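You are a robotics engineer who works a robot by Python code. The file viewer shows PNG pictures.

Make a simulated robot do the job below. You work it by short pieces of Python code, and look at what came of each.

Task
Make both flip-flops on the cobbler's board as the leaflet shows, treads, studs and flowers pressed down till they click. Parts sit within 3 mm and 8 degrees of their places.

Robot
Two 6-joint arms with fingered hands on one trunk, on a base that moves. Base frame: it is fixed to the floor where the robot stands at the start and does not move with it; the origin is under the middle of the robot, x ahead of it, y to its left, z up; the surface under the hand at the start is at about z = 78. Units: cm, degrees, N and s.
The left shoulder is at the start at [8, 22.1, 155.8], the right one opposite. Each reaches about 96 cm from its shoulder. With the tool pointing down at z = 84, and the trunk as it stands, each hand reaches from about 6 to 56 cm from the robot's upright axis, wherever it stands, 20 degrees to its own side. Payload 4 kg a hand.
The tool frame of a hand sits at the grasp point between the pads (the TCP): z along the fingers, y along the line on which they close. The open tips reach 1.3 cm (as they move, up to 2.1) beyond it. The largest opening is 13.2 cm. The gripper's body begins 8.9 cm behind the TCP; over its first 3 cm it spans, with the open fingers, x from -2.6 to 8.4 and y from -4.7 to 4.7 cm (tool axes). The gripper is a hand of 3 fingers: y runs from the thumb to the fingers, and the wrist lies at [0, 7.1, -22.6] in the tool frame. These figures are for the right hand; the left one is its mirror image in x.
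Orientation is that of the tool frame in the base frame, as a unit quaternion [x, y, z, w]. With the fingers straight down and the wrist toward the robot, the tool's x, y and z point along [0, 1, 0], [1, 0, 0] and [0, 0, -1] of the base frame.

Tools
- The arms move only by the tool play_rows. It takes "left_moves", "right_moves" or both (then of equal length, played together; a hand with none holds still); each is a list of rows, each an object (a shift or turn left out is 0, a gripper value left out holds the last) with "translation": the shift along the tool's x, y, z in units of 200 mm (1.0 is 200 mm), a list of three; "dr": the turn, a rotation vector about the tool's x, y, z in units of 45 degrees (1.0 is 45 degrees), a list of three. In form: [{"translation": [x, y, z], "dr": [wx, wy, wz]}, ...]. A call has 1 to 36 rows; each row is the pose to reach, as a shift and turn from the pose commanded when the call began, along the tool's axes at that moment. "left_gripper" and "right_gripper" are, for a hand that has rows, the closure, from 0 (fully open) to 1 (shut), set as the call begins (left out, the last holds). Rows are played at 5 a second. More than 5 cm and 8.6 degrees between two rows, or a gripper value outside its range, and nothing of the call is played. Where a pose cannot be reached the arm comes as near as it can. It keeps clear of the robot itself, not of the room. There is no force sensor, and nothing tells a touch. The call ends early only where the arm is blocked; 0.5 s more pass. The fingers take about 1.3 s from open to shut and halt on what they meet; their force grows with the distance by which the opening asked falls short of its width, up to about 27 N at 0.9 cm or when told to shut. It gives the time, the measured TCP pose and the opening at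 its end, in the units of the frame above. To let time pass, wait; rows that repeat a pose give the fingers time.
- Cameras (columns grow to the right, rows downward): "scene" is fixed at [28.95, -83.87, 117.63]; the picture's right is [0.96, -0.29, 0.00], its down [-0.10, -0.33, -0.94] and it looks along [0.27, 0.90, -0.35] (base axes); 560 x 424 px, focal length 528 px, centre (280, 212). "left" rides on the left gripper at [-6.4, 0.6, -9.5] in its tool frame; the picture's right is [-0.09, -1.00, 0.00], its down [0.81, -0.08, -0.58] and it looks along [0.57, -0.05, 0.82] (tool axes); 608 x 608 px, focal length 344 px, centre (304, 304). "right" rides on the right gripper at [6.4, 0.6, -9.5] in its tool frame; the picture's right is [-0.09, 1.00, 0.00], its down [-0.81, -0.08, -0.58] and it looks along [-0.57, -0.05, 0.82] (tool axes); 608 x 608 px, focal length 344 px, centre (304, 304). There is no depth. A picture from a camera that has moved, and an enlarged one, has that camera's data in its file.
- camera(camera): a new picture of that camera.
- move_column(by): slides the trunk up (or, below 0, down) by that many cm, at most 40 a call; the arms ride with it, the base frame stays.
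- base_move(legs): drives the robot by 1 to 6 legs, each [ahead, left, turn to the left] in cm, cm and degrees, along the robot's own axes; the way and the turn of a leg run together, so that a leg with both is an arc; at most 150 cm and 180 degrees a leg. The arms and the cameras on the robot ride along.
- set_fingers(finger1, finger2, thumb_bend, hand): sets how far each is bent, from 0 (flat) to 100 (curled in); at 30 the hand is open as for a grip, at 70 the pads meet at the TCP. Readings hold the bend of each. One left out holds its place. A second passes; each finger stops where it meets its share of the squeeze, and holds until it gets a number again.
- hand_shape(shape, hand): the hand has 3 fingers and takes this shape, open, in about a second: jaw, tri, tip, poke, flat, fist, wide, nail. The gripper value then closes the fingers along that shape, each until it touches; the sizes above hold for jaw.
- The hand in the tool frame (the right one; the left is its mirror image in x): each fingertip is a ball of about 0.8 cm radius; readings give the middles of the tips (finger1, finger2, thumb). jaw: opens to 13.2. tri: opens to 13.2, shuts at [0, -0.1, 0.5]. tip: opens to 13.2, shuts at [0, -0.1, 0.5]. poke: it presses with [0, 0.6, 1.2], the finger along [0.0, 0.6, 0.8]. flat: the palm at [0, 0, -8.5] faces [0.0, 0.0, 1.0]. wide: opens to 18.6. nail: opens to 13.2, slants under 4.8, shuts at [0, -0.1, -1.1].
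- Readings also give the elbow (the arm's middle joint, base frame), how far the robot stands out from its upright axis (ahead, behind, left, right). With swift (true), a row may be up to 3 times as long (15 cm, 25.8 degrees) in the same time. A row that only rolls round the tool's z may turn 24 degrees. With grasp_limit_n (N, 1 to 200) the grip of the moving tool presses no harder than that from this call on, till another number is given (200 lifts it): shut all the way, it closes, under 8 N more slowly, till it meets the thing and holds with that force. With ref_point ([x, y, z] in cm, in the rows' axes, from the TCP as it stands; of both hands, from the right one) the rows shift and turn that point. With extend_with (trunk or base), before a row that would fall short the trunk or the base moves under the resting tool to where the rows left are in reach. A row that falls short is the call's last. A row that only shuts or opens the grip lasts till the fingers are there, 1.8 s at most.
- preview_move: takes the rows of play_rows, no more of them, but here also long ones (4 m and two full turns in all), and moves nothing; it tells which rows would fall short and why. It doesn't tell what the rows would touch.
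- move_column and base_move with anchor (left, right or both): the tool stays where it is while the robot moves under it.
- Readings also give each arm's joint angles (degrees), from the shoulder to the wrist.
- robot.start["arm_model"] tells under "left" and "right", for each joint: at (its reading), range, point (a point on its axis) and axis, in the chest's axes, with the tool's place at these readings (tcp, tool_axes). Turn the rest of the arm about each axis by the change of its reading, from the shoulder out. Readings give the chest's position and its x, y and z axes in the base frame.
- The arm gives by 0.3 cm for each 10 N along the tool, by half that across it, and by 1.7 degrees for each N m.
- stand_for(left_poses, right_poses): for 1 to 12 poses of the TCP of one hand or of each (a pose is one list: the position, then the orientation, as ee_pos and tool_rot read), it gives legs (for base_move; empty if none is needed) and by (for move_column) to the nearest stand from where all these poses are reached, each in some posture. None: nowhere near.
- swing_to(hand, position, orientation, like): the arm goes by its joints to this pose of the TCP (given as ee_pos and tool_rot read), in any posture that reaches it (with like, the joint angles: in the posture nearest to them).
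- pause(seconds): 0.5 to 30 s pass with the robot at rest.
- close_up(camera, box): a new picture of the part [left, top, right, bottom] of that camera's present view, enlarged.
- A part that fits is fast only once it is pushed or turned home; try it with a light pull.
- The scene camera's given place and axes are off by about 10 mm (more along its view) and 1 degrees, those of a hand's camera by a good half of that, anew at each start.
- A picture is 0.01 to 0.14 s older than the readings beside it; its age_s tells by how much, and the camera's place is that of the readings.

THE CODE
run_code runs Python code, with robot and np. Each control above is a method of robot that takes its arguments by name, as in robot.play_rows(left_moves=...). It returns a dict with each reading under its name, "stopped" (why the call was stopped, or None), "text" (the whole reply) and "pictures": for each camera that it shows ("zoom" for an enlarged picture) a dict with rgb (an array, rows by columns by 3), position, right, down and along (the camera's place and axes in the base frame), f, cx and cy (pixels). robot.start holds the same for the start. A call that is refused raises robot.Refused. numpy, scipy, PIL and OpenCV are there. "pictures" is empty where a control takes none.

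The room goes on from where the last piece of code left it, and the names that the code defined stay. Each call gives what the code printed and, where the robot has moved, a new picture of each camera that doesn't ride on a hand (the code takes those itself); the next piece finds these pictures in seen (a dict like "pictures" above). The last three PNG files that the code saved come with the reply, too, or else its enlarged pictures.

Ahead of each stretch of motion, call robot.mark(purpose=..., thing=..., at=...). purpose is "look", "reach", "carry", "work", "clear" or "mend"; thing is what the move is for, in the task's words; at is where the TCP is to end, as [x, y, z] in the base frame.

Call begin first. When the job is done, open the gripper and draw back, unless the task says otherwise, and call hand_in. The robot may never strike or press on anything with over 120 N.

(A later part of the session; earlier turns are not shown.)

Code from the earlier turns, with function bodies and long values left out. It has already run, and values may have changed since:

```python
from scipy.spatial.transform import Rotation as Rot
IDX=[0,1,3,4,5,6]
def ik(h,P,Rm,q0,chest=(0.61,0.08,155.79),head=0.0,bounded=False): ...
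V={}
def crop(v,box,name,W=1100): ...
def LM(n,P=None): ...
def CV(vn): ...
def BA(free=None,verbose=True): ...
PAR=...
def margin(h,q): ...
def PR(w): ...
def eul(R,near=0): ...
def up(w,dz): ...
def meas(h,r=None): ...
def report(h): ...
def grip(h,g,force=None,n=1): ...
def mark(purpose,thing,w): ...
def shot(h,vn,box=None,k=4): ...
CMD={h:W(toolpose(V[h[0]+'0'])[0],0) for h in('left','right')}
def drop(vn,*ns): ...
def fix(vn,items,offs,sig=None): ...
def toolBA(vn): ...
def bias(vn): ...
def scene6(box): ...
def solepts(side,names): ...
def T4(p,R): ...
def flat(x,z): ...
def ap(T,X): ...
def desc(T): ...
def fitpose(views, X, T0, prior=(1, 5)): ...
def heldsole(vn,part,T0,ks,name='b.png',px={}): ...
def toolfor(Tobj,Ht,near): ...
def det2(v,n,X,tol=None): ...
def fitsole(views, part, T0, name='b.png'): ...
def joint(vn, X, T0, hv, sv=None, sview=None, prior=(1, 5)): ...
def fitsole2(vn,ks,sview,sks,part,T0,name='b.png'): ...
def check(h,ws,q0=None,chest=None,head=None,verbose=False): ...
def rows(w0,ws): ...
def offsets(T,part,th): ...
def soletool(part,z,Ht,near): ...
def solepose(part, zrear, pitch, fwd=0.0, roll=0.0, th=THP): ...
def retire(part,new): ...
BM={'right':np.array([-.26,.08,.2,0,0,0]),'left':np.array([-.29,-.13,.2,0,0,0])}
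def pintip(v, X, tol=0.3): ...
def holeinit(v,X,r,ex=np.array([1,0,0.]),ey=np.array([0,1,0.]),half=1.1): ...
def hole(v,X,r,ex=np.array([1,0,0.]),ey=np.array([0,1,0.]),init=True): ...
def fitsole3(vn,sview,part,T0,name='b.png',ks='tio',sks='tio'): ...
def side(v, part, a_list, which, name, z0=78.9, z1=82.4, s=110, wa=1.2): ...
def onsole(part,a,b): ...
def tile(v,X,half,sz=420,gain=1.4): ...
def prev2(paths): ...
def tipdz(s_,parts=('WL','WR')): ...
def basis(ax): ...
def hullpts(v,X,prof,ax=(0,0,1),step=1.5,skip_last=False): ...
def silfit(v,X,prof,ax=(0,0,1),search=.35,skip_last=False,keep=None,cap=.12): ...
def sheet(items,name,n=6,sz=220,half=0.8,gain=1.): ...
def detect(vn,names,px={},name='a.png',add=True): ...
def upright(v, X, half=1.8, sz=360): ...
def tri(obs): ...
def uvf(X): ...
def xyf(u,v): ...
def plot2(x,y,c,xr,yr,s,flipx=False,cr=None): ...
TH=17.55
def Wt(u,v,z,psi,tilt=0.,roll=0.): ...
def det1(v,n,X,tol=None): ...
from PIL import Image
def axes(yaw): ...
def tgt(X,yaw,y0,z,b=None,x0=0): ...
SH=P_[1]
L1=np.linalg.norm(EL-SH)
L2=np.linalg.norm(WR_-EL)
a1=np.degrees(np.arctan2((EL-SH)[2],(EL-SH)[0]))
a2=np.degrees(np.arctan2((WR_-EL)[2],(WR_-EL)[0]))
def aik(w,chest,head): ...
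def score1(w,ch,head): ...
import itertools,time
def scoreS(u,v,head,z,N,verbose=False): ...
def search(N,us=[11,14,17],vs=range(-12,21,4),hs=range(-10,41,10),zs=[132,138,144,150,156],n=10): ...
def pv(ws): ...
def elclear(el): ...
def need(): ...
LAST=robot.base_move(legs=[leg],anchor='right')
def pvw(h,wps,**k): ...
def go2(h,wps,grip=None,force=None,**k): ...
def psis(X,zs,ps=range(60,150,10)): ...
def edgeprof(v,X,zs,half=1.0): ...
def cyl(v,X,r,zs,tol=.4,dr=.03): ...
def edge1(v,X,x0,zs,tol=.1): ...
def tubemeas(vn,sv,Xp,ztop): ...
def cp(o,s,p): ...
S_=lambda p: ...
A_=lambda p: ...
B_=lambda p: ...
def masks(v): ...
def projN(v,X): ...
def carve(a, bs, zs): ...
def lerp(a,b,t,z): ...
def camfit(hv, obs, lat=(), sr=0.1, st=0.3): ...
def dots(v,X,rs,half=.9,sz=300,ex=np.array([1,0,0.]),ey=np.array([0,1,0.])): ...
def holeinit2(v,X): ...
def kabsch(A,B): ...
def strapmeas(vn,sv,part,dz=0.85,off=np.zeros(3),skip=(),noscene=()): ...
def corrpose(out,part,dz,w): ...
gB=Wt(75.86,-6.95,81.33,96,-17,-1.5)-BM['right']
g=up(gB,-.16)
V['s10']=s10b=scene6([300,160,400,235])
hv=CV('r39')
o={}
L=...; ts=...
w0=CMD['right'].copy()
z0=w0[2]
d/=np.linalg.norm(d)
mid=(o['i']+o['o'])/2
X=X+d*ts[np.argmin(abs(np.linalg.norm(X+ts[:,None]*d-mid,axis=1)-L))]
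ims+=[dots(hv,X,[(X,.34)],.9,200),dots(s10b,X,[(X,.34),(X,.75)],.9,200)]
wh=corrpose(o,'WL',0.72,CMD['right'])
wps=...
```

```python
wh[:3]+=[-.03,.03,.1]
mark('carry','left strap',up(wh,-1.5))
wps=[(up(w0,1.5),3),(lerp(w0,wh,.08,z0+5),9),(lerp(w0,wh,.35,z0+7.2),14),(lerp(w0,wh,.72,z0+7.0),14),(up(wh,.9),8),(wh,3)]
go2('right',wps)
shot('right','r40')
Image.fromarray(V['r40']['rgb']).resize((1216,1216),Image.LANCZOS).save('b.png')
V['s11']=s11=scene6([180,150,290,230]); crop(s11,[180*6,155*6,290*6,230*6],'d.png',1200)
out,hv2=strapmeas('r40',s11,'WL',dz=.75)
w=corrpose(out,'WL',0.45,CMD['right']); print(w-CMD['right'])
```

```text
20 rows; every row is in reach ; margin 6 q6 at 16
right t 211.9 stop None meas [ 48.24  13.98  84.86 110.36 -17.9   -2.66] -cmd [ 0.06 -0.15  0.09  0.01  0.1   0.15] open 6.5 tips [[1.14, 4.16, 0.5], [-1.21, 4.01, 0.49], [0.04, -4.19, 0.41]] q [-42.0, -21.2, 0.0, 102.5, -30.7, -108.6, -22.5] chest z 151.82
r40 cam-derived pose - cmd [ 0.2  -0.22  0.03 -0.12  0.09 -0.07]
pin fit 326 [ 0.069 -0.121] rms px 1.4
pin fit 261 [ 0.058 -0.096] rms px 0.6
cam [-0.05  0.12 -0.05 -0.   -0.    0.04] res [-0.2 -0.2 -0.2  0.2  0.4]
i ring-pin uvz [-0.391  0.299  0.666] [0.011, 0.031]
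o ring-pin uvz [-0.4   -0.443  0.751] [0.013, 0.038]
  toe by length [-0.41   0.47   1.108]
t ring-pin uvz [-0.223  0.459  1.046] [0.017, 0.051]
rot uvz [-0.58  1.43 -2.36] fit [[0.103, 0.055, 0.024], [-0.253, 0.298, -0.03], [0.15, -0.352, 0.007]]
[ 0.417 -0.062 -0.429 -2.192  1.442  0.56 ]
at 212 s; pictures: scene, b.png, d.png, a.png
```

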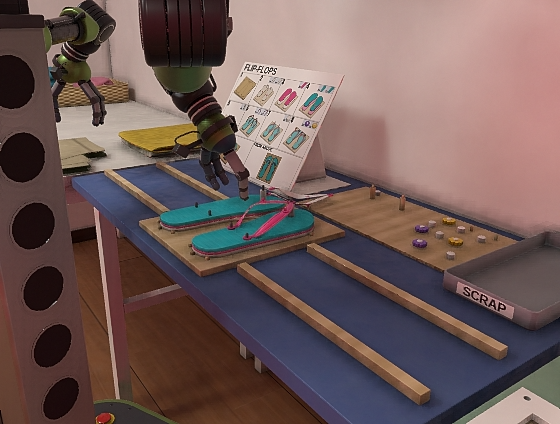

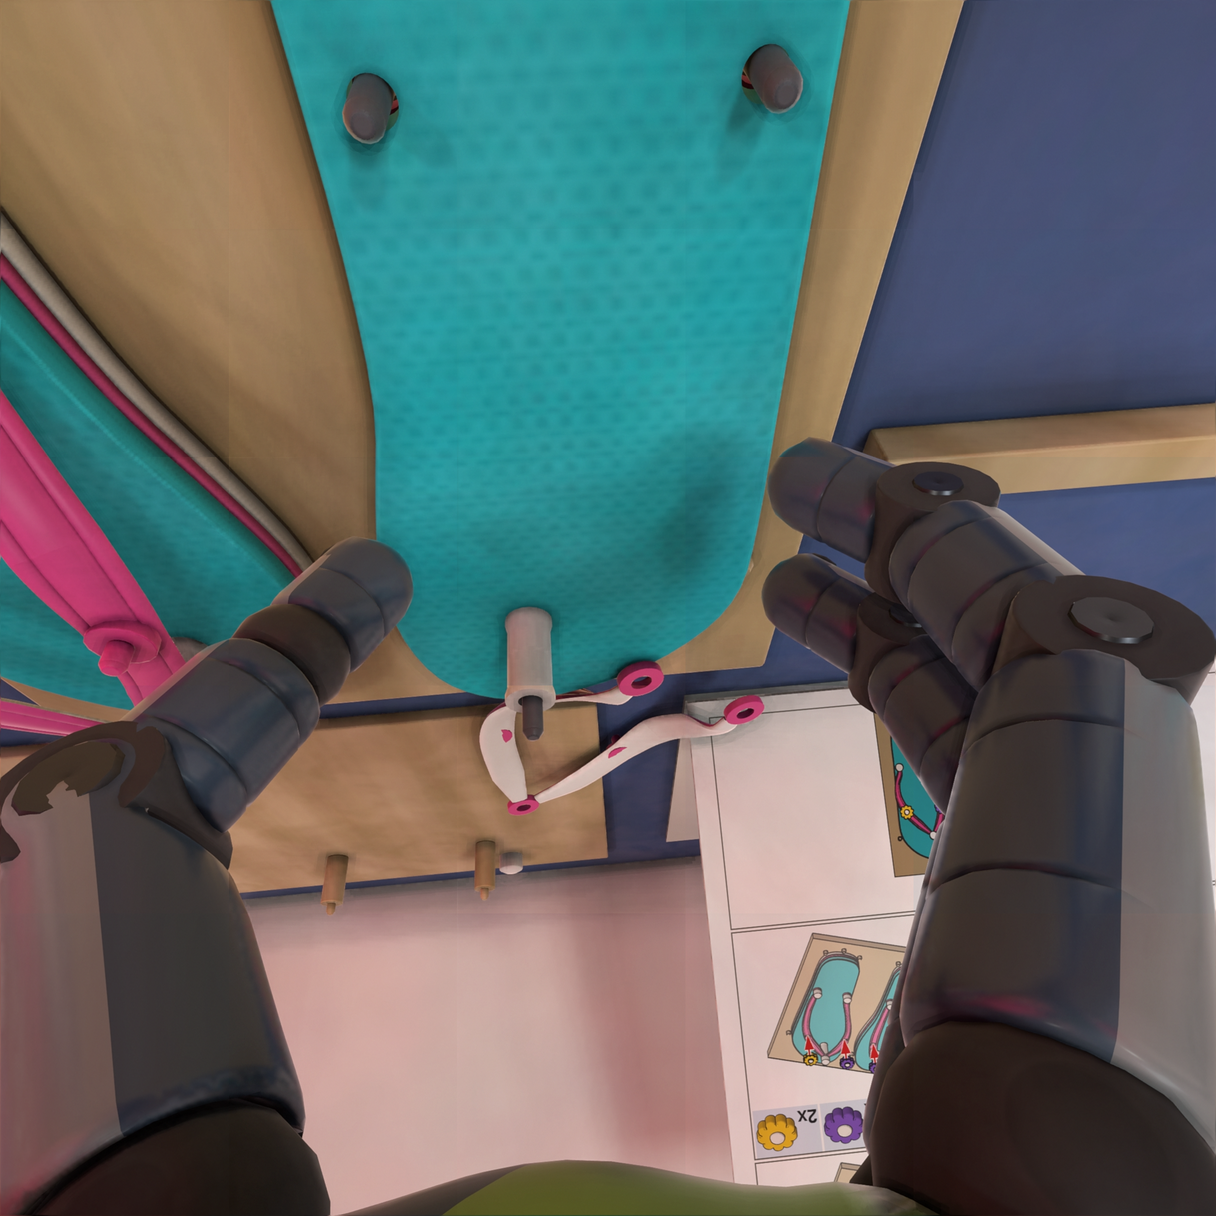

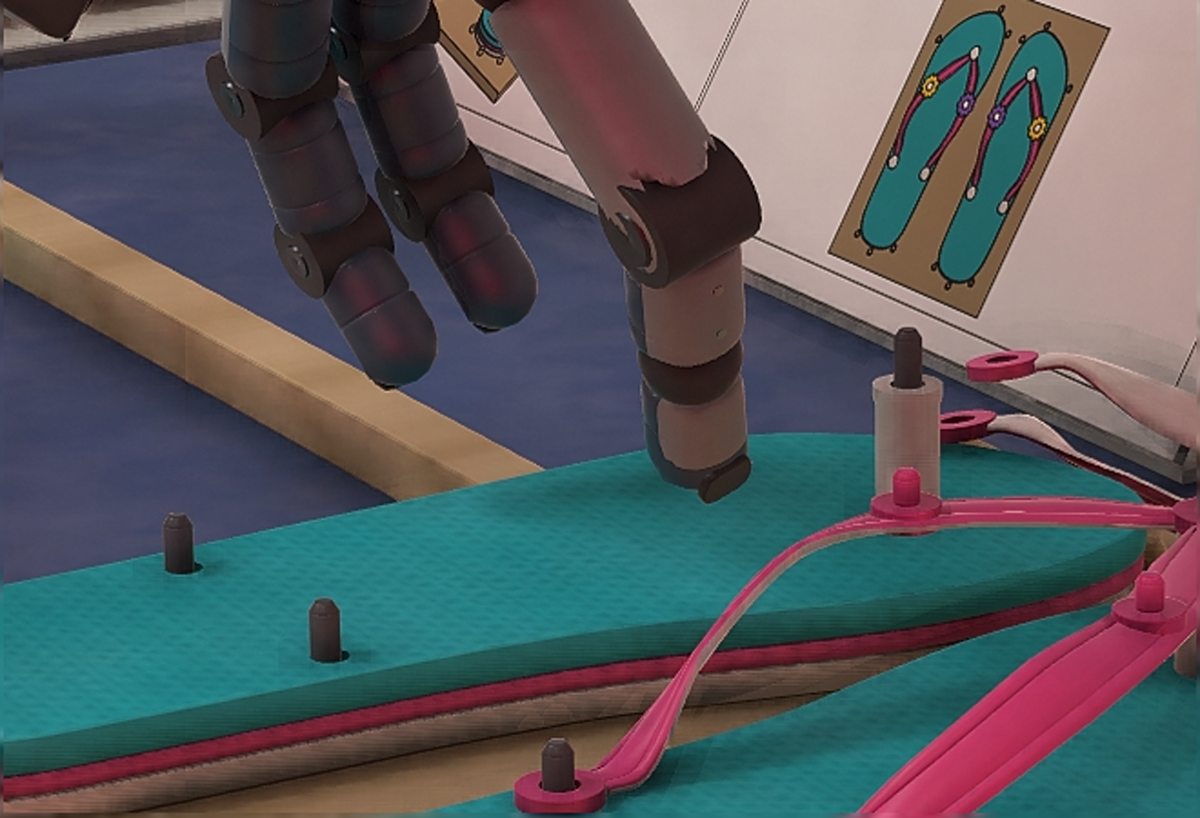

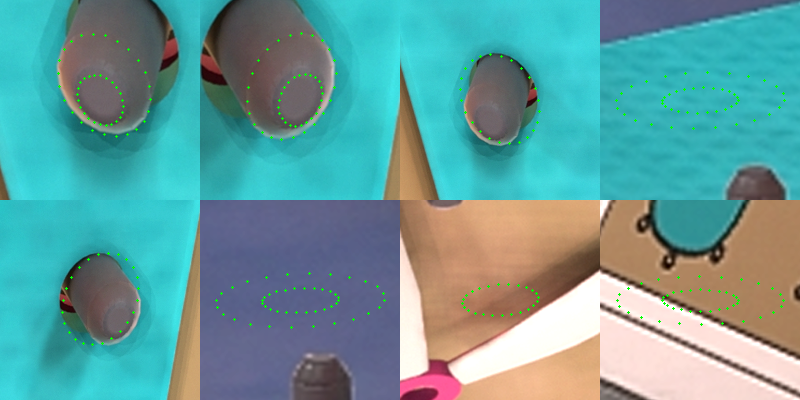

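```python
robot.mark(purpose='mend',thing='left strap',at=[62.0,17.0,82.0])
V['s12']=s12=scene6([255,165,385,235]); crop(s12,[258*6,180*6,350*6,225*6],'d.png',1380)
detect('r40',['WL_t^','WL_i^','WL_o^','st6']); BA(free=['e_r40']); print(bias('r40'))
crop(V['r40'],[900,1260,1600,1700],'b.png',1400)
```

```text
WL_t^ [ 0.05 -0.14 -0.  ] q 0.506; WL_i^ [ 0.05 -0.12  0.02] q 0.759; WL_o^ [ 0.06 -0.11  0.02] q 0.771; st6 [ 0.05 -0.15 -0.  ] q 0.382; 
cost 80.6 n 569
r24 rms 1.99 [('fy2', [0.06, -0.68])]
r32 rms 2.13 [('ringAr', [-0.01, -0.4]), ('st2', [0.33, 0.47]), ('fy2', [-0.13, -0.44])]
[ 0.139 -0.103  0.014 -0.05   0.052 -0.031]
at 212 s; pictures: d.png, a.png, b.png
```

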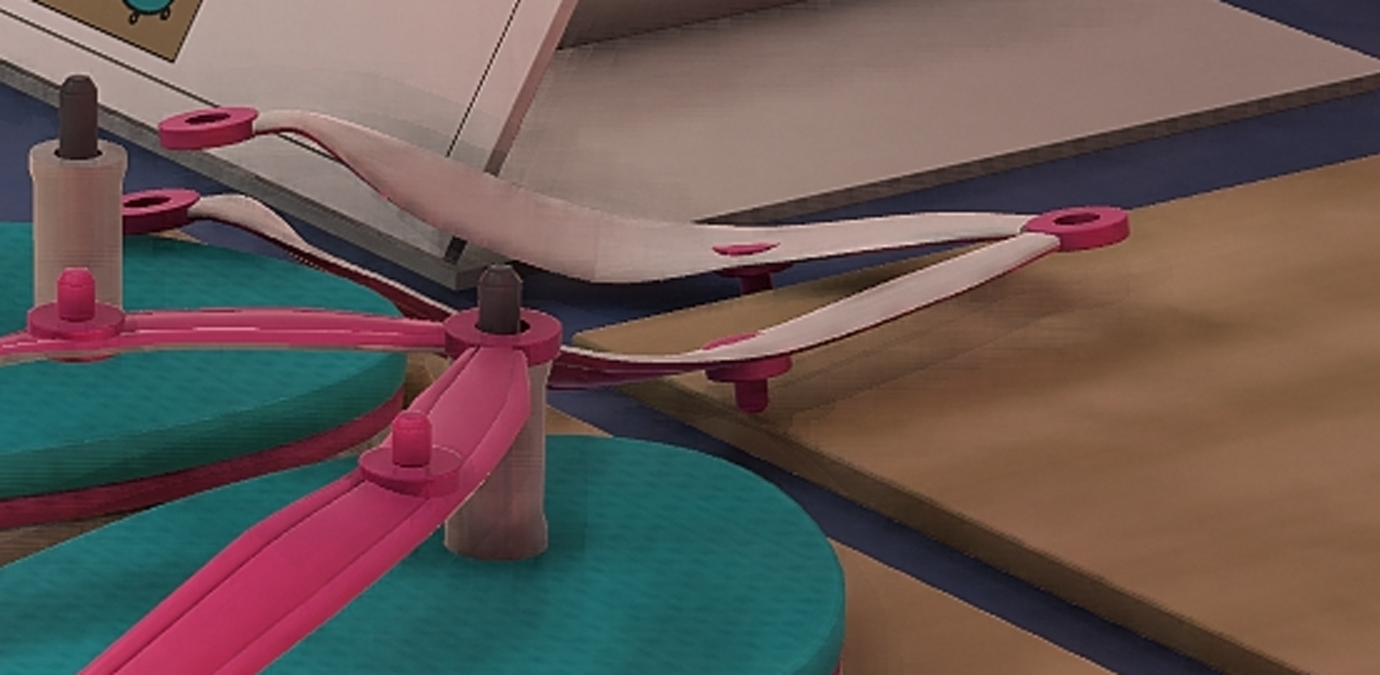

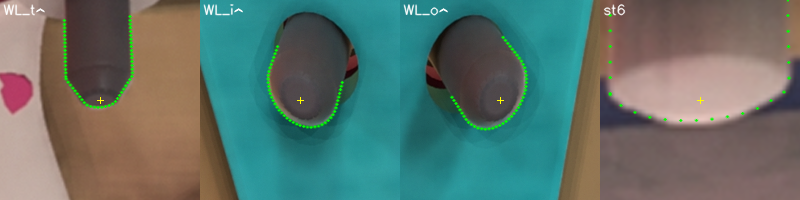

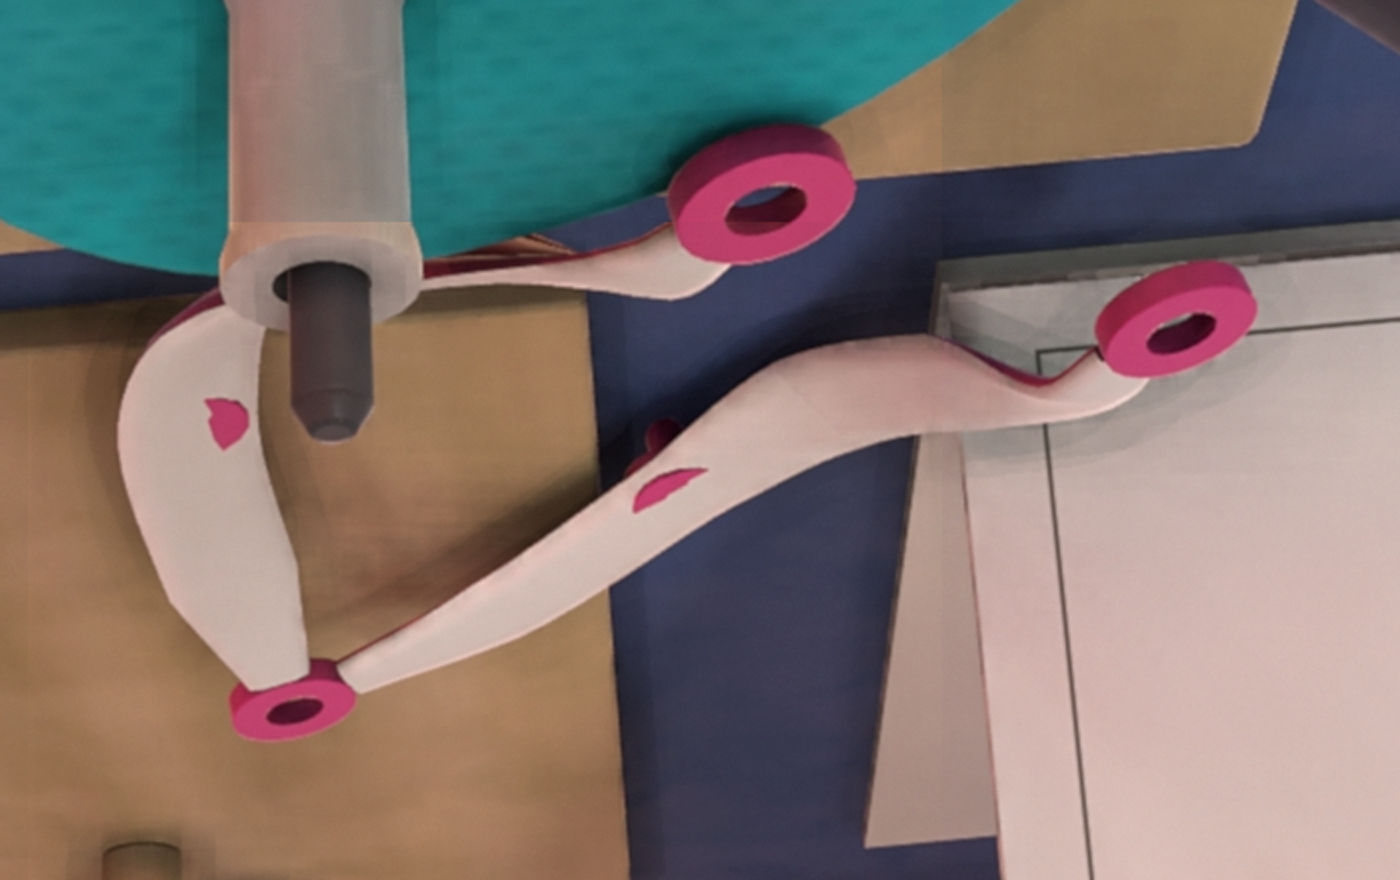

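```python
hv=CV('r40'); F={}
for k,ph,ps in (('o',(764,207),(158,203)),('i',(1181,332),(207,119)),('t',(294,711),(1077,219))):
    X,e=tri([(hv,cp((900,1260),2,ph)),(s12,cp((1548,1080),2.5,ps))]); F[k]=X; print(k,uvf(X),e)
print([np.linalg.norm(F[a]-F[b]) for a,b in ('ti','to','io')])
# model of left strap B in its own frame (a along toe, b to the left=outer, c up), origin toe ring top
MB=dict(t=np.array([0,0,0.]),i=np.array([-12.62,-.79,-2.6]),o=np.array([-12.71,4.70,-2.6]))
print([np.linalg.norm(MB[a]-MB[b]) for a,b in ('ti','to','io')])
def U(X): return np.array(uvf(X))
A=np.array([MB[k]-[0,0,.29] for k in 'tio']); Tf=kabsch(A,np.array([U(F[k]) for k in 'tio'])); print(Tf.round(3)); print((A@Tf[:3,:3].T+Tf[:3,3]-np.array([U(F[k]) for k in 'tio'])).round(3))
for n,P in dict(pi=[-5.07,-2.2,.95],po=[-4.68,4.34,.95]).items(): print(n,ap(Tf,np.array(P)))
```

```text
o [60.178  0.319 81.265] [0.023, 0.067]
i [63.75   4.31  80.891] [0.003, 0.009]
t [72.718 -4.978 80.279] [0.008, 0.024]
[np.float64(12.925553804585482), np.float64(13.648565770911427), np.float64(5.369385908121679)]
[np.float64(12.909240876209568), np.float64(13.798336856302647), np.float64(5.490737655361072)]
[[ 0.738 -0.672  0.062 72.784]
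 [-0.658 -0.737 -0.155 -5.021]
 [ 0.15   0.073 -0.986 79.989]
 [ 0.     0.     0.     1.   ]]
[[ 0.048  0.002 -0.004]
 [ 0.067 -0.002 -0.006]
 [-0.115  0.001  0.01 ]]
pi [70.578 -0.213 78.129]
po [66.473 -5.291 78.668]
at 212 s; pictures: none, as the robot has not moved
```

```python
from scipy.spatial.transform import Slerp
TU=T4(np.zeros(3),Rot.from_euler('z',TH,degrees=True).as_matrix())
def Tw(w): return T4(*PR(w))
def frame(p,y,z):
    z=np.array(z,float)/np.linalg.norm(z); y=np.array(y,float); y=y-(y@z)*z; y/=np.linalg.norm(y); return T4(np.array(p,float),np.c_[np.cross(y,z),y,z])
def Rx(ax,d): return Rot.from_euler(ax,d,degrees=True).as_matrix()
def Tr(p=(0,0,0),R=np.eye(3)): return T4(np.array(p,float),R)
inv=np.linalg.inv
TS0=TU@Tf
s17,c17=np.sin(np.radians(17)),np.cos(np.radians(17))
# left grip = mirror of the right strap's grip: TCP (a,b,c) rel. toe ring top
HL=frame([-6.92,1.70,0.03],[0,-1,0],[s17,0,-c17])
def HRf(hd=229.):
    y=np.array([np.cos(np.radians(hd)),np.sin(np.radians(hd)),0]); return frame(MB['i']+[0,0,-.145]-0.3*y-[0,0,.42],y,[0,0,1])
HR=HRf()
seatL=TU@Tr([56.79,-2.87,83.83])
def aikT(h,T):
    ch=np.array(LAST['chest position']); hd=LAST['robot x, y, heading'][2]; C=Rx('z',hd)
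    p=C.T@(T[:3,3]-ch); R=C.T@T[:3,:3]; y,z=R[:,1],R[:,2]
    wr=p+6.93*y-22.65*z; ax7=-0.6428*y+0.766*z
    if h=='left': wr=wr*[1,-1,1]; ax7=ax7*[1,-1,1]
    d=wr-SH; az=np.arctan2(d[1],d[0]); r=np.hypot(d[0],d[1]); D=np.hypot(r,d[2]); c=(D*D-L1*L1-L2*L2)/(2*L1*L2)
    if abs(c)>1: return -99,'far',None
    b=np.arccos(c); e1=np.arctan2(d[2],r)-np.arctan2(L2*np.sin(b),L1+L2*np.cos(b)); er=np.array([np.cos(az),np.sin(az),0]); el=SH+L1*(np.cos(e1)*er+[0,0,np.sin(e1)])
    q2=np.degrees(e1)-a1+38.71; q4=np.degrees(b)-(a2-a1)+37.43; e5=e1+b+np.radians(-13.645-a2); q6=np.degrees(np.arccos((np.cos(e5)*er+[0,0,np.sin(e5)])@ax7))
    sc=dict(el=elclear(el)*3,q6=115-q6,q6b=q6-12,q4=147-q4,st=q4-34,q2=q2+66,q1=107-abs(np.degrees(az))); k=min(sc,key=sc.get); return round(sc[k]),k,el.round(0)
print('pick',aikT('right',TS0@HR),eul((TS0@HR)[:3,:3],100),U((TS0@HR)[:3,3]))
print('seat',aikT('left',seatL@HL),aikT('left',Tr([0,0,4])@seatL@HL),eul((seatL@HL)[:3,:3],-70))
def TShand(u,v,z,yaw,roll,pitch=0):
    R=Rx('z',yaw)@Rx('y',-pitch)@Rx('x',roll); return TU@Tr([u,v,z],R)@Tr([6.9,-1.7,0])
res=[]
for u,v,z,yaw,roll in itertools.product([48,54],[0,6,12],[93,97],[-45,-30,-15,0],[-60,-75,-90,-105]):
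    T=TShand(u,v,z,yaw,roll); a=aikT('right',T@HR); b=aikT('left',T@HL); res.append((min(a[0],b[0]),u,v,z,yaw,roll,a[:2],b[:2]))
res.sort(reverse=True)
for r in res[:14]: print(r)
print(CMD['left'],meas('left'))
```

```text
pick (6, 'q6', array([ 18., -18., -36.])) [106.825  -3.734   8.877] [63.793  4.054 81.202]
seat (14, 'q6', array([ 10., -13., -37.])) (9, 'q6', array([ 10., -14., -37.])) [-72.45  17.     0.  ]
(27, 54, 12, 93, -15, -60, (27, 'st'), (31, 'q6'))
(27, 54, 6, 93, -30, -60, (27, 'st'), (29, 'q6'))
(26, 48, 12, 93, -15, -60, (26, 'q1'), (27, 'el'))
(25, 54, 6, 93, -30, -75, (25, 'q1'), (27, 'q6'))
(24, 54, 12, 97, -15, -60, (29, 'el'), (24, 'q6'))
(24, 54, 12, 93, -30, -60, (24, 'st'), (26, 'q6'))
(24, 54, 12, 93, -30, -75, (34, 'q1'), (24, 'q6'))
(24, 48, 12, 97, -15, -60, (26, 'q1'), (24, 'q6'))
(24, 48, 12, 93, -15, -90, (26, 'q2'), (24, 'q6'))
(23, 54, 6, 97, -30, -60, (30, 'q1'), (23, 'q6'))
(22, 48, 12, 93, -15, -75, (22, 'q1'), (27, 'q6'))
(21, 54, 6, 97, -30, -75, (25, 'q1'), (21, 'q6'))
(21, 48, 12, 97, -15, -75, (22, 'q1'), (21, 'q6'))
(20, 54, 12, 97, -30, -60, (36, 'q1'), (20, 'q6'))
[  8.65   59.21   92.21  -19.537   0.039   0.253] [ 18.89   55.71   92.3   -29.586  -0.025   0.413]
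at 212 s; pictures: none, as the robot has not moved
```

```python
CMD['left']=meas('left').copy()
CT={h:Tw(CMD[h]) for h in CMD}
def rowsT(T0,Ts):
    o=[]; last=np.zeros(3)
    for T in Ts:
        D=inv(T0)@T; rv=Rot.from_matrix(D[:3,:3]).as_rotvec(); a=np.linalg.norm(rv)
        if a>1:
            alt=rv*(a-2*np.pi)/a
            if np.linalg.norm(alt-last)<np.linalg.norm(rv-last): rv=alt
        last=rv; o.append({'translation':(D[:3,3]/20).tolist(),'dr':(np.degrees(rv)/45).tolist()})
    return o
def mix(A,B,t): return T4((1-t)*A[:3,3]+t*B[:3,3],Slerp([0,1],Rot.from_matrix([A[:3,:3],B[:3,:3]]))(t).as_matrix())
def upT(T,dz): return Tr([0,0,dz])@T
def back(T,d): return T@Tr([0,0,-d])
def seqtest(TSh,HR,verbose=True):
    P=TS0@HR; Rh=TSh@HR; Lh=TSh@HL; S=upT(seatL@HL,1.6)
    Rp=TU@Tr([58,-30,100])@Tr(R=(inv(TU)@mix(P,Rh,.5))[:3,:3])
    R_=[upT(P,6),P,upT(P,6),mix(upT(P,8),Rh,.5),Rh,Rh,Rh,Rh,back(Rh,6),Rp,Rp,Rp,Rp]
    L0=CT['left']; L_=[L0,L0,L0,L0,L0,mix(L0,back(Lh,8),.5),back(Lh,8),Lh,Lh,Lh,mix(Lh,upT(S,4),.5),upT(S,3),S]
    r=robot.preview_move(right_moves=rowsT(CT['right'],R_),left_moves=rowsT(CT['left'],L_)); print(r['text'])
    if verbose:
        for h,Q in (('right',R_),('left',L_)):
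            q=np.array(LAST[h+'_joint angles'],float); last=CT[h]
            for T in Q:
                for t in (.25,.5,.75,1):
                    M=mix(last,T,t); q,e=ik(h,M[:3,3],M[:3,:3],q,LAST['chest position'],LAST['robot x, y, heading'][2])
                last=T; print(h,q[IDX].round(0),'e %.1f m %.0f'%(e,margin(h,q)),'wrist',U(ap(T,np.array([0,7,-22.6]))).round(0))
TSh=TShand(54,8,93,-30,-80); seqtest(TSh,HR)
```

```text
right hand would fall short: row 1, 3, 9, 10, 11, 12, 13 (row 1: joint 5 at its end (1 is at the shoulder); short by 4.8 cm and 7.0 degrees; another posture of the arm reaches the last pose; with extend_with the robot looks for a place from which the rows are in reach)
left fingertips at the last pose, as now bent (base frame): [[48.7, 8.3, 84.6], [50.9, 9.0, 85.4], [46.4, 19.2, 85.1]]
right fingertips at the last pose, as now bent (base frame): [[61.7, -8.2, 101.3], [63.8, -7.9, 102.5], [66.4, -13.9, 97.5]]
right [ -22.    8.   76.  -37. -118.  -48.] e 0.0 m -3 wrist [ 63.  14. 108.]
right [ -22.   12.   61.  -34. -109.  -41.] e 0.0 m 6 wrist [ 63.  14. 102.]
right [ -22.    8.   76.  -37. -118.  -48.] e 0.0 m -3 wrist [ 63.  14. 108.]
right [-32. -30. 115. -29. -75. -20.] e 0.0 m 32 wrist [ 44.  -1. 111.]
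right [-79. -35.  89. -84. -63.  77.] e 0.0 m 28 wrist [ 32. -10.  96.]
right [-79. -35.  89. -84. -63.  77.] e 0.0 m 28 wrist [ 32. -10.  96.]
right [-79. -35.  89. -84. -63.  77.] e 0.0 m 28 wrist [ 32. -10.  96.]
right [-79. -35.  89. -84. -63.  77.] e 0.0 m 28 wrist [ 32. -10.  96.]
right [-133.  -36.   87.  -52. -101.   96.] e 0.0 m -26 wrist [ 29. -15.  95.]
right [-277.  -22.  124.   22.  -82.  220.] e 0.0 m -170 wrist [ 46. -37. 119.]
right [-277.  -22.  124.   22.  -82.  220.] e 0.0 m -170 wrist [ 46. -37. 119.]
right [-277.  -22.  124.   22.  -82.  220.] e 0.0 m -170 wrist [ 46. -37. 119.]
right [-277.  -22.  124.   22.  -82.  220.] e 0.0 m -170 wrist [ 46. -37. 119.]
left [ 12. -10. 107. -41. -99. -91.] e 0.0 m 16 wrist [ 40.  42. 115.]
left [ 12. -10. 107. -41. -99. -91.] e 0.0 m 16 wrist [ 40.  42. 115.]
left [ 12. -10. 107. -41. -99. -91.] e 0.0 m 16 wrist [ 40.  42. 115.]
left [ 12. -10. 107. -41. -99. -91.] e 0.0 m 16 wrist [ 40.  42. 115.]
left [ 12. -10. 107. -41. -99. -91.] e 0.0 m 16 wrist [ 40.  42. 115.]
left [   5.   -3.  100.   -2. -106. -106.] e 0.0 m 9 wrist [ 46.  41. 115.]
left [  -9.   18.   57.   36.  -95. -124.] e 0.0 m 20 wrist [ 60.  36. 105.]
left [ -18.   12.   63.   38.  -90. -117.] e 0.0 m 25 wrist [ 58.  29. 104.]
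left [ -18.   12.   63.   38.  -90. -117.] e 0.0 m 25 wrist [ 58.  29. 104.]
left [ -18.   12.   63.   38.  -90. -117.] e 0.0 m 25 wrist [ 58.  29. 104.]
left [-41.  -3.  97.  -1. -87. -78.] e 0.0 m 28 wrist [ 50.  13. 113.]
left [ -73.    7.   81.  -39. -107.  -41.] e 0.0 m 8 wrist [ 43.  -8. 110.]
left [ -73.    8.   75.  -38. -103.  -38.] e 0.0 m 12 wrist [ 43.  -8. 107.]
at 212 s; pictures: scene
```

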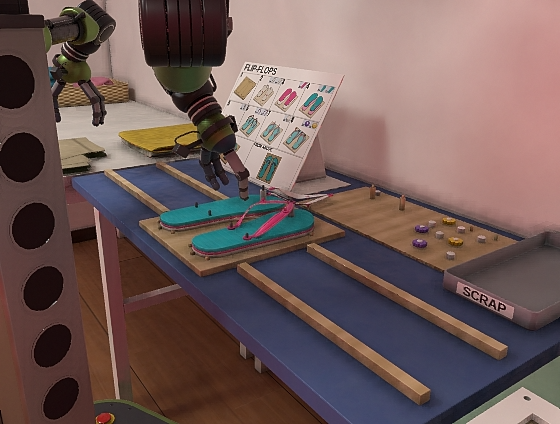

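```python
def rsh(T):
    ch=np.array(LAST['chest position']); C=Rx('z',LAST['robot x, y, heading'][2]); return np.linalg.norm((C.T@(ap(T,np.array([0,7,-22.6]))-ch)-SH)[:2])
res=[]
for u,v,z,yaw,roll in itertools.product([52,56,60],[0,4,8,12],[93,96],[-30,-20,-10,0,10],[-60,-70,-80,-90]):
    T=TShand(u,v,z,yaw,roll); a=min(aikT('right',T@HR)[:2],aikT('right',back(T@HR,5))[:2]); b=min(aikT('left',T@HL)[:2],aikT('left',back(T@HL,7))[:2])
    r=min(rsh(T@HR),rsh(back(T@HR,5))); wz=ap(back(T@HR,5),np.array([0,7,-22.6]))[2]
    res.append((min(a[0],b[0],round(r*2)),u,v,z,yaw,roll,a,b,round(r),round(wz)))
res.sort(reverse=True)
for r in res[:16]: print(r)
```

```text
(21, 60, 12, 93, 10, -70, (21, 'el'), (33, 'el'), 21, 90)
(21, 60, 8, 93, 10, -70, (21, 'el'), (31, 'el'), 22, 90)
(21, 60, 4, 93, 10, -70, (21, 'st'), (30, 'el'), 22, 90)
(18, 60, 0, 93, 10, -80, (18, 'el'), (31, 'el'), 24, 95)
(17, 60, 4, 96, 10, -70, (17, 'el'), (30, 'el'), 22, 93)
(17, 60, 0, 93, 10, -70, (17, 'st'), (30, 'el'), 24, 90)
(16, 60, 12, 96, -30, -60, (28, 'st'), (18, 'q6'), 8, 87)
(16, 60, 12, 93, -20, -60, (16, 'st'), (24, 'q6'), 8, 84)
(16, 60, 12, 93, -30, -60, (16, 'st'), (23, 'q6'), 8, 84)
(16, 60, 0, 96, 0, -60, (16, 'st'), (30, 'q6'), 19, 87)
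(16, 60, 0, 93, 0, -70, (16, 'el'), (37, 'el'), 19, 90)
(16, 56, 12, 93, -30, -60, (16, 'st'), (20, 'q6'), 8, 84)
(16, 56, 4, 96, 10, -60, (16, 'q6'), (26, 'el'), 18, 87)
(15, 60, 12, 96, 10, -60, (15, 'st'), (27, 'q6'), 21, 87)
(15, 60, 0, 96, 10, -70, (15, 'q6'), (30, 'el'), 24, 93)
(15, 56, 12, 96, 10, -60, (15, 'el'), (24, 'el'), 17, 87)
at 212 s; pictures: none, as the robot has not moved
```

```python
def seqtest(TSh,HR,verbose=True):
    P=TS0@HR; Rh=TSh@HR; Lh=TSh@HL; S=upT(seatL@HL,1.6)
    Pv=Tw(np.r_[P[:3,3],TH+92,0,0])
    Rp=Tw(Wt(66,-26,92,120))
    R_=[upT(Pv,4),P,upT(mix(P,Pv,.5),2.5),mix(upT(Pv,8),Rh,.5),Rh,Rh,Rh,Rh,back(Rh,5),mix(back(Rh,5),Rp,.5),Rp,Rp,Rp,Rp]
    L0=CT['left']; L_=[L0,L0,L0,L0,L0,mix(L0,back(Lh,8),.5),back(Lh,8),Lh,Lh,Lh,Lh,mix(Lh,upT(S,4),.5),upT(S,3),S]
    r=robot.preview_move(right_moves=rowsT(CT['right'],R_),left_moves=rowsT(CT['left'],L_)); print(r['text'])
    if verbose:
        for h,Q in (('right',R_),('left',L_)):
            q=np.array(LAST[h+'_joint angles'],float); last=CT[h]
            for T in Q:
                if T is last: continue
                for t in (.25,.5,.75,1):
                    M=mix(last,T,t); q,e=ik(h,M[:3,3],M[:3,:3],q,LAST['chest position'],LAST['robot x, y, heading'][2])
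                last=T; print(h,q[IDX].round(0),'e %.1f m %.0f'%(e,margin(h,q)),'tcp',U(T[:3,3]).round(0),'wrist',U(ap(T,np.array([0,7,-22.6]))).round(0),'cam',U(ap(T,np.array([8.4 if h=='right' else -8.4,.6,-10.5]))).round(0))
TSh=TShand(60,4,96,8,-72); seqtest(TSh,HR)
```

```text
left hand would fall short: row 13 (row 13: the arm would meet the other arm; short by 0.5 cm and 3.0 degrees; no clear posture reaches the last pose from here; it does with the base -7.1 cm ahead and 7.1 to the left and the trunk moved by -15.0; it does with the tool turned by [9.0, -29.0, 0.0] degrees about the base axes; with extend_with the robot looks for a place from which the rows are in reach)
right hand would fall short: row 5, 6, 7, 8, 9, 10, 11, 12, 13 (row 5: the arm would meet the robot's body; short by 6.1 cm and 55.0 degrees; another posture of the arm reaches the last pose; with extend_with the robot looks for a place from which the rows are in reach)
left fingertips at the last pose, as now bent (base frame): [[48.7, 8.3, 84.6], [50.9, 9.0, 85.4], [46.4, 19.2, 85.1]]
right fingertips at the last pose, as now bent (base frame): [[67.0, -3.1, 91.6], [68.7, -1.4, 91.6], [74.0, -7.8, 91.7]]
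right [ -18.    6.   78.  -31. -110.  -53.] e 0.0 m 5 tcp [64.  4. 85.] wrist [ 64.  11. 108.] cam [55.  4. 96.]
right [ -22.   12.   61.  -34. -109.  -41.] e 0.0 m 6 tcp [64.  4. 81.] wrist [ 63.  14. 102.] cam [55.  6. 91.]
right [ -20.    8.   72.  -33. -110.  -48.] e 0.0 m 5 tcp [64.  4. 84.] wrist [ 63.  13. 106.] cam [55.  5. 94.]
right [ 13. -25. 113.  12. -67. -92.] e 0.0 m 34 tcp [59.  2. 93.] wrist [ 55. -13. 111.] cam [50. -8. 97.]
right [  44.  -16.   78.   78.  -85. -158.] e 0.0 m 14 tcp [55. -0. 97.] wrist [ 54. -24.  95.] cam [ 50. -10.  89.]
right [  54.  -11.   71.   73.  -93. -162.] e 0.0 m 10 tcp [56. -5. 96.] wrist [ 54. -29.  94.] cam [ 50. -14.  88.]
right [  55.  -16.  107.   27.  -83. -148.] e 0.0 m 24 tcp [ 61. -16.  94.] wrist [ 57. -31. 112.] cam [ 54. -27.  96.]
right [  31.  -14.  110.  -33.  -73. -123.] e 0.0 m 37 tcp [ 66. -26.  92.] wrist [ 63. -20. 115.] cam [ 58. -30. 102.]
left [   0.  -13.  114.   -4. -103.  -83.] e 0.0 m 12 tcp [46. 29. 95.] wrist [ 42.  36. 118.] cam [ 36.  30. 104.]
left [-16.  -8. 100.  31. -79. -78.] e 0.0 m 36 tcp [57. 11. 98.] wrist [ 48.  28. 112.] cam [ 45.  16. 101.]
left [-28.  -3.  91.  28. -70. -70.] e 0.0 m 45 tcp [60.  4. 96.] wrist [ 51.  21. 109.] cam [48.  9. 99.]
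left [-50.  -3. 100. -11. -86. -51.] e 0.0 m 29 tcp [55.  1. 93.] wrist [ 47.   8. 114.] cam [43.  5. 99.]
left [ -73.    7.   81.  -39. -107.  -41.] e 0.0 m 8 tcp [50. -1. 88.] wrist [ 43.  -8. 110.] cam [39. -2. 96.]
left [ -73.    8.   75.  -38. -103.  -38.] e 0.0 m 12 tcp [50. -1. 85.] wrist [ 43.  -8. 107.] cam [39. -2. 93.]
at 212 s; pictures: scene
```

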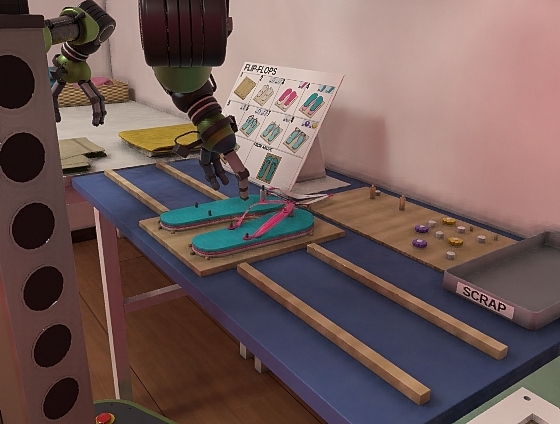

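```python
def dense(h,Q,n=6):
    o=[aikT(h,mix(A,B,t))[:2] for A,B in zip(Q[:-1],Q[1:]) for t in np.linspace(0,1,n)]; return min(o)
P=TS0@HR; Pv=Tw(np.r_[P[:3,3],TH+92,0,0])
res=[]
for u,v,z,yaw,roll in itertools.product([62,64,66],[0,4,8],[95],[-5,0,5,10],[-70,-80,-90]):
    T=TShand(u,v,z,yaw,roll); Rh=T@HR
    a=dense('right',[mix(upT(Pv,7),Rh,.2),Rh,back(Rh,5),Tw(Wt(70,-26,92,120))]); b=dense('left',[CT['left'],back(T@HL,7),T@HL])
    res.append((min(a[0],b[0]+10),u,v,z,yaw,roll,a,b))
res.sort(reverse=True)
for r in res[:10]: print(r)
TSh=TShand(64,4,95,5,-80); seqtest(TSh,HR)
```

```text
(9, 66, 8, 95, 10, -70, (9, 'el'), (11, 'q6'))
(8, 66, 8, 95, 10, -80, (8, 'el'), (12, 'q6'))
(8, 66, 8, 95, 10, -90, (8, 'el'), (12, 'q6'))
(7, 66, 4, 95, 10, -70, (7, 'el'), (11, 'q6'))
(7, 66, 4, 95, 10, -80, (7, 'el'), (11, 'q6'))
(7, 66, 4, 95, 10, -90, (7, 'el'), (12, 'q6'))
(7, 66, 0, 95, 10, -80, (7, 'el'), (11, 'q6'))
(6, 66, 0, 95, 10, -70, (6, 'el'), (11, 'q6'))
(6, 66, 0, 95, 10, -90, (6, 'el'), (11, 'q6'))
(5, 66, 8, 95, 5, -90, (5, 'el'), (12, 'q6'))
left hand would fall short: row 13 (row 13: the arm would meet the other arm; short by 0.6 cm and 3.0 degrees; no clear posture reaches the last pose from here; it does with the base -7.1 cm ahead and 7.1 to the left and the trunk moved by -15.0; it does with the tool turned by [9.0, -29.0, 0.0] degrees about the base axes; with extend_with the robot looks for a place from which the rows are in reach)
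right hand would fall short: row 5, 6, 7, 8, 9, 10, 11, 12, 13 (row 5: the arm would meet the robot's body; short by 4.2 cm and 46.0 degrees; another posture of the arm reaches the last pose; with extend_with the robot looks for a place from which the rows are in reach)
left fingertips at the last pose, as now bent (base frame): [[48.7, 8.3, 84.6], [50.9, 9.0, 85.4], [46.4, 19.2, 85.1]]
right fingertips at the last pose, as now bent (base frame): [[67.0, -3.1, 91.6], [68.7, -1.4, 91.6], [74.0, -7.8, 91.7]]
right [ -18.    6.   78.  -31. -110.  -53.] e 0.0 m 5 tcp [64.  4. 85.] wrist [ 64.  11. 108.] cam [55.  4. 96.]
right [ -22.   12.   61.  -34. -109.  -41.] e 0.0 m 6 tcp [64.  4. 81.] wrist [ 63.  14. 102.] cam [55.  6. 91.]
right [ -20.    8.   72.  -33. -110.  -48.] e 0.0 m 5 tcp [64.  4. 84.] wrist [ 63.  13. 106.] cam [55.  5. 94.]
right [ 10. -22. 112.   6. -69. -87.] e 0.0 m 35 tcp [61.  2. 93.] wrist [ 56. -11. 112.] cam [52. -7. 97.]
right [  41.  -16.   83.   73.  -77. -153.] e 0.0 m 19 tcp [59.  0. 97.] wrist [ 56. -23.  98.] cam [ 53. -10.  90.]
right [  51.  -12.   78.   70.  -86. -157.] e 0.0 m 15 tcp [59. -5. 96.] wrist [ 57. -28.  97.] cam [ 53. -15.  89.]
right [  51.  -16.  109.   24.  -80. -144.] e 0.0 m 28 tcp [ 63. -15.  94.] wrist [ 59. -29. 113.] cam [ 56. -26.  97.]
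right [  31.  -14.  110.  -33.  -73. -123.] e 0.0 m 37 tcp [ 66. -26.  92.] wrist [ 63. -20. 115.] cam [ 58. -30. 102.]
left [   2.   -9.  108.    0. -102.  -85.] e 0.0 m 13 tcp [48. 29. 94.] wrist [ 44.  38. 116.] cam [ 38.  31. 103.]
left [-14.   2.  82.  41. -76. -88.] e 0.0 m 39 tcp [61. 11. 96.] wrist [ 53.  31. 107.] cam [49. 18. 98.]
left [-25.   6.  74.  40. -67. -81.] e 0.0 m 48 tcp [64.  4. 95.] wrist [ 56.  23. 106.] cam [52. 10. 97.]
left [-46.  -1.  96.  -7. -82. -55.] e 0.0 m 33 tcp [57.  1. 92.] wrist [ 50.  10. 113.] cam [46.  5. 98.]
left [ -73.    7.   81.  -39. -107.  -41.] e 0.0 m 8 tcp [50. -1. 88.] wrist [ 43.  -8. 110.] cam [39. -2. 96.]
left [ -73.    8.   75.  -38. -103.  -38.] e 0.0 m 12 tcp [50. -1. 85.] wrist [ 43.  -8. 107.] cam [39. -2. 93.]
at 212 s; pictures: scene
```

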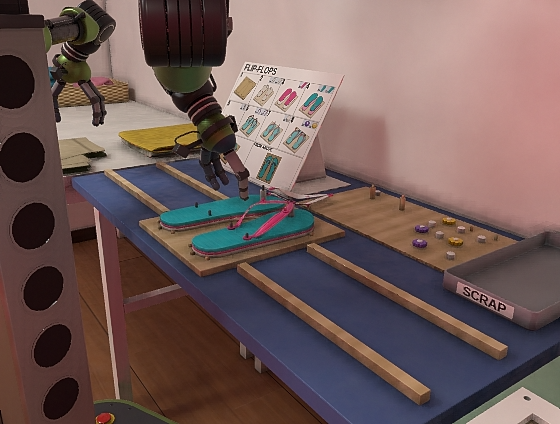

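```python
res=[]
Rp=Tw(Wt(76,-28,90,120))
for u,v,z,yaw,roll in itertools.product([68,70,72],[-10,-6,-2],[92,95],[-10,0,10],[-70,-80,-90]):
    T=TShand(u,v,z,yaw,roll); Rh=T@HR
    M=TU@Tr([1,-2,0])@inv(TU)@upT(Pv,6)
    a=dense('right',[mix(M,Rh,.2),Rh,back(Rh,5),Rp]); b=dense('left',[back(T@HL,7),T@HL])
    res.append((min(a[0],b[0]),u,v,z,yaw,roll,a,b))
res.sort(reverse=True)
for r in res[:14]: print(r)
```

```text
(16, 72, -2, 95, 10, -80, (16, 'el'), (24, 'st'))
(15, 72, -6, 95, 10, -80, (15, 'el'), (22, 'st'))
(14, 70, -2, 95, 10, -90, (14, 'el'), (20, 'st'))
(13, 72, -2, 95, 10, -90, (16, 'el'), (13, 'st'))
(13, 70, -2, 95, 10, -80, (13, 'el'), (29, 'st'))
(13, 70, -2, 92, 10, -80, (13, 'el'), (21, 'st'))
(13, 70, -6, 95, 10, -90, (13, 'el'), (18, 'st'))
(13, 70, -10, 95, 10, -80, (13, 'el'), (24, 'st'))
(13, 70, -10, 95, 10, -90, (13, 'el'), (15, 'st'))
(12, 70, -6, 95, 10, -80, (12, 'el'), (27, 'st'))
(11, 72, -6, 95, 10, -90, (16, 'el'), (11, 'st'))
(11, 68, -2, 95, 10, -90, (11, 'el'), (25, 'st'))
(11, 68, -2, 92, 10, -80, (11, 'el'), (26, 'st'))
(11, 68, -2, 92, 10, -90, (11, 'el'), (15, 'st'))
at 212 s; pictures: none, as the robot has not moved
```

```python
def seqtest(TSh,HR,verbose=True):
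    P=TS0@HR; Rh=TSh@HR; Lh=TSh@HL; S=upT(seatL@HL,1.6)
    Pv=Tw(np.r_[P[:3,3],TH+92,0,0]); M=TU@Tr([1,-2,0])@inv(TU)@upT(Pv,6)
    Rp=Tw(Wt(74,-32,90,120))
    R_=[upT(Pv,4),P,upT(mix(P,Pv,.5),2.5),mix(M,Rh,.2),Rh,Rh,Rh,Rh,back(Rh,5),mix(back(Rh,5),Rp,.5),Rp,Rp,Rp,Rp]
    L0=CT['left']; L_=[L0,L0,L0,L0,L0,mix(L0,back(Lh,8),.5),back(Lh,8),Lh,Lh,Lh,Lh,mix(Lh,upT(S,4),.5),upT(S,3),S]
    r=robot.preview_move(right_moves=rowsT(CT['right'],R_),left_moves=rowsT(CT['left'],L_)); print(r['text'])
    if verbose:
        for h,Q in (('right',R_),('left',L_)):
            q=np.array(LAST[h+'_joint angles'],float); last=CT[h]
            for T in Q:
                if T is last: continue
                for t in (.25,.5,.75,1):
                    M=mix(last,T,t); q,e=ik(h,M[:3,3],M[:3,:3],q,LAST['chest position'],LAST['robot x, y, heading'][2])
                last=T; print(h,q[IDX].round(0),'e %.1f m %.0f'%(e,margin(h,q)),'tcp',U(T[:3,3]).round(0),'wrist',U(ap(T,np.array([0,7,-22.6]))).round(0),'cam',U(ap(T,np.array([8.4 if h=='right' else -8.4,.6,-10.5]))).round(0))
TSh=TShand(70,-6,95,8,-80); seqtest(TSh,HR)
```

```text
every row is in reach
left fingertips at the last pose, as now bent (base frame): [[48.7, 8.3, 84.6], [50.9, 9.0, 85.4], [46.4, 19.2, 85.1]]
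right fingertips at the last pose, as now bent (base frame): [[76.5, -6.4, 89.6], [78.2, -4.7, 89.6], [83.4, -11.1, 89.7]]
right [ -18.    6.   78.  -31. -110.  -53.] e 0.0 m 5 tcp [64.  4. 85.] wrist [ 64.  11. 108.] cam [55.  4. 96.]
right [ -22.   12.   61.  -34. -109.  -41.] e 0.0 m 6 tcp [64.  4. 81.] wrist [ 63.  14. 102.] cam [55.  6. 91.]
right [ -20.    8.   72.  -33. -110.  -48.] e 0.0 m 5 tcp [64.  4. 84.] wrist [ 63.  13. 106.] cam [55.  5. 94.]
right [ -3.  -9. 102. -22. -94. -69.] e 0.0 m 21 tcp [65. -0. 89.] wrist [ 62.  -2. 113.] cam [56. -5. 98.]
right [  54.    1.   67.   67.  -92. -158.] e 0.0 m 14 tcp [ 65. -10.  97.] wrist [ 64. -34.  98.] cam [ 60. -21.  90.]
right [  60.    7.   58.   65.  -95. -163.] e 0.0 m 9 tcp [ 66. -15.  96.] wrist [ 64. -39.  97.] cam [ 60. -25.  89.]
right [  57.    1.   91.   25.  -82. -151.] e 0.0 m 21 tcp [ 70. -24.  93.] wrist [ 66. -37. 112.] cam [ 63. -35.  96.]
right [  39.   -0.   93.  -31.  -67. -128.] e 0.0 m 44 tcp [ 74. -32.  90.] wrist [ 70. -26. 113.] cam [ 66. -36. 100.]
left [  -9.   -8.  107.    1. -101.  -73.] e 0.0 m 14 tcp [51. 24. 94.] wrist [ 46.  32. 116.] cam [ 40.  25. 103.]
left [-29.   8.  74.  38. -64. -74.] e 0.0 m 51 tcp [67.  1. 96.] wrist [ 57.  20. 107.] cam [55.  7. 98.]
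left [-37.  17.  60.  38. -54. -70.] e 0.0 m 58 tcp [70. -6. 95.] wrist [ 61.  13. 106.] cam [58. -0. 97.]
left [-52.   6.  88.  -8. -82. -48.] e 0.0 m 33 tcp [60. -4. 92.] wrist [ 52.   4. 113.] cam [48.  0. 98.]
left [ -73.    7.   81.  -39. -107.  -41.] e 0.0 m 8 tcp [50. -1. 88.] wrist [ 43.  -8. 110.] cam [39. -2. 96.]
left [ -73.    8.   75.  -38. -103.  -38.] e 0.0 m 12 tcp [50. -1. 85.] wrist [ 43.  -8. 107.] cam [39. -2. 93.]
at 212 s; pictures: scene
```

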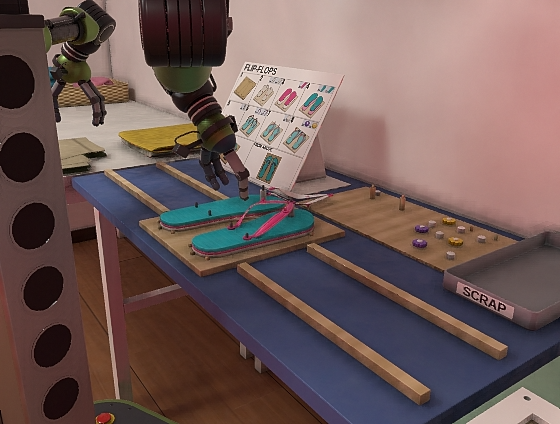

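```python
from scipy.ndimage import uniform_filter1d
def pathT(T0,wps,acc=0.5,wmax=30.):
    Ts=[T0]+[w[0] for w in wps]; t=[0.]
    for (A,B),w in zip(zip(Ts[:-1],Ts[1:]),wps):
        ang=np.degrees(Rot.from_matrix(A[:3,:3].T@B[:3,:3]).magnitude()); t.append(t[-1]+max(np.linalg.norm(A[:3,3]-B[:3,3])/w[1],ang/wmax,.02))
    n=int(np.ceil((t[-1]+acc)/.2)); t=np.array(t)*(n*.2-acc)/t[-1]
    q=Rot.from_matrix([T[:3,:3] for T in Ts]); sl=Slerp(t,q); Pp=np.array([T[:3,3] for T in Ts]); out=[]
    for i in range(1,n+1):
        tt=np.clip(i*.2-np.linspace(0,acc,15),0,t[-1])
        out.append(T4(np.array([np.interp(tt,t,Pp[:,k]).mean() for k in range(3)]),sl(tt).mean().as_matrix()))
    out[-1]=Ts[-1]; return out
def measT(h): return T4(np.array(LAST[h+'_ee_pos']),Rot.from_quat(LAST[h+'_tool_rot']).as_matrix())
def goT(h,wps,grip=None,force=None,dry=False,**k):
    global LAST
    Ts=pathT(CT[h],wps,**k); assert len(Ts)<=36,len(Ts)
    a={h+'_moves':rowsT(CT[h],Ts)}; t=robot.preview_move(**a)['text'].split('\n')[0]; print(len(Ts),'rows',t[:220],min(aikT(h,T)[:2] for T in Ts))
    if dry: return Ts
    if 'every row' not in t: raise RuntimeError('reach')
    if grip is not None: a[h+'_gripper']=grip
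    if force is not None: a['grasp_limit_n']=force
    LAST=robot.play_rows(**a); CT[h]=Ts[-1]; CMD[h]=np.r_[CT[h][:3,3],eul(CT[h][:3,:3],CMD[h][3])]
    M=measT(h); print(h,'t',LAST['time'],'stop',LAST['stopped'],'meas-cmd',(M[:3,3]-CT[h][:3,3]).round(2),np.degrees(Rot.from_matrix(M[:3,:3]@CT[h][:3,:3].T).as_rotvec()).round(2),'open',LAST[h+'_opening'],LAST[h+'_fingertips'],LAST[h+'_joint angles'])
    for l in LAST['text'].split('\n'):
        if 'reach' in l or 'blocked' in l or 'short' in l: print('!!',l)
def cmdT(h,T): return Tr(-BM[h][:3])@T
CT['right']=Tw(CMD['right']); BM['right']=np.array([.18,-.07,.13,0,0,0.])
P=TS0@HR; Pv=Tw(np.r_[P[:3,3],TH+91,0,0]); H1=cmdT('right',upT(mix(Pv,P,.3),3.2))
robot.mark(purpose='mend',thing='left strap',at=P[:3,3].tolist())
m1=mix(CT['right'],H1,.12); m1[2,3]=87.2; m2=mix(CT['right'],H1,.7); m2[2,3]=87
goT('right',[(m1,7),(m2,12),(H1,6)],grip=0.76)
shot('right','r41'); Image.fromarray(V['r41']['rgb']).resize((1216,1216),Image.LANCZOS).save('b.png')
V['s12']=s12=scene6([255,155,350,225]); crop(s12,[255*6,165*6,345*6,220*6],'d.png',1080)
```

```text
13 rows every row is in reach (1, 'q6')
right t 214.8 stop None meas-cmd [ 0.05 -0.17 -0.07] [-0.02 -0.23  0.02] open 3.16 [[1.25, 2.42, 0.48], [-1.15, 2.28, 0.5], [0.02, -2.54, 0.37]] [-19.9, 6.1, 0.0, 76.1, -32.2, -111.0, -49.0]
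r41 cam-derived pose - cmd [ 0.11 -0.21  0.06  0.11 -0.19  0.12]
at 215 s; pictures: scene, b.png, d.png
```

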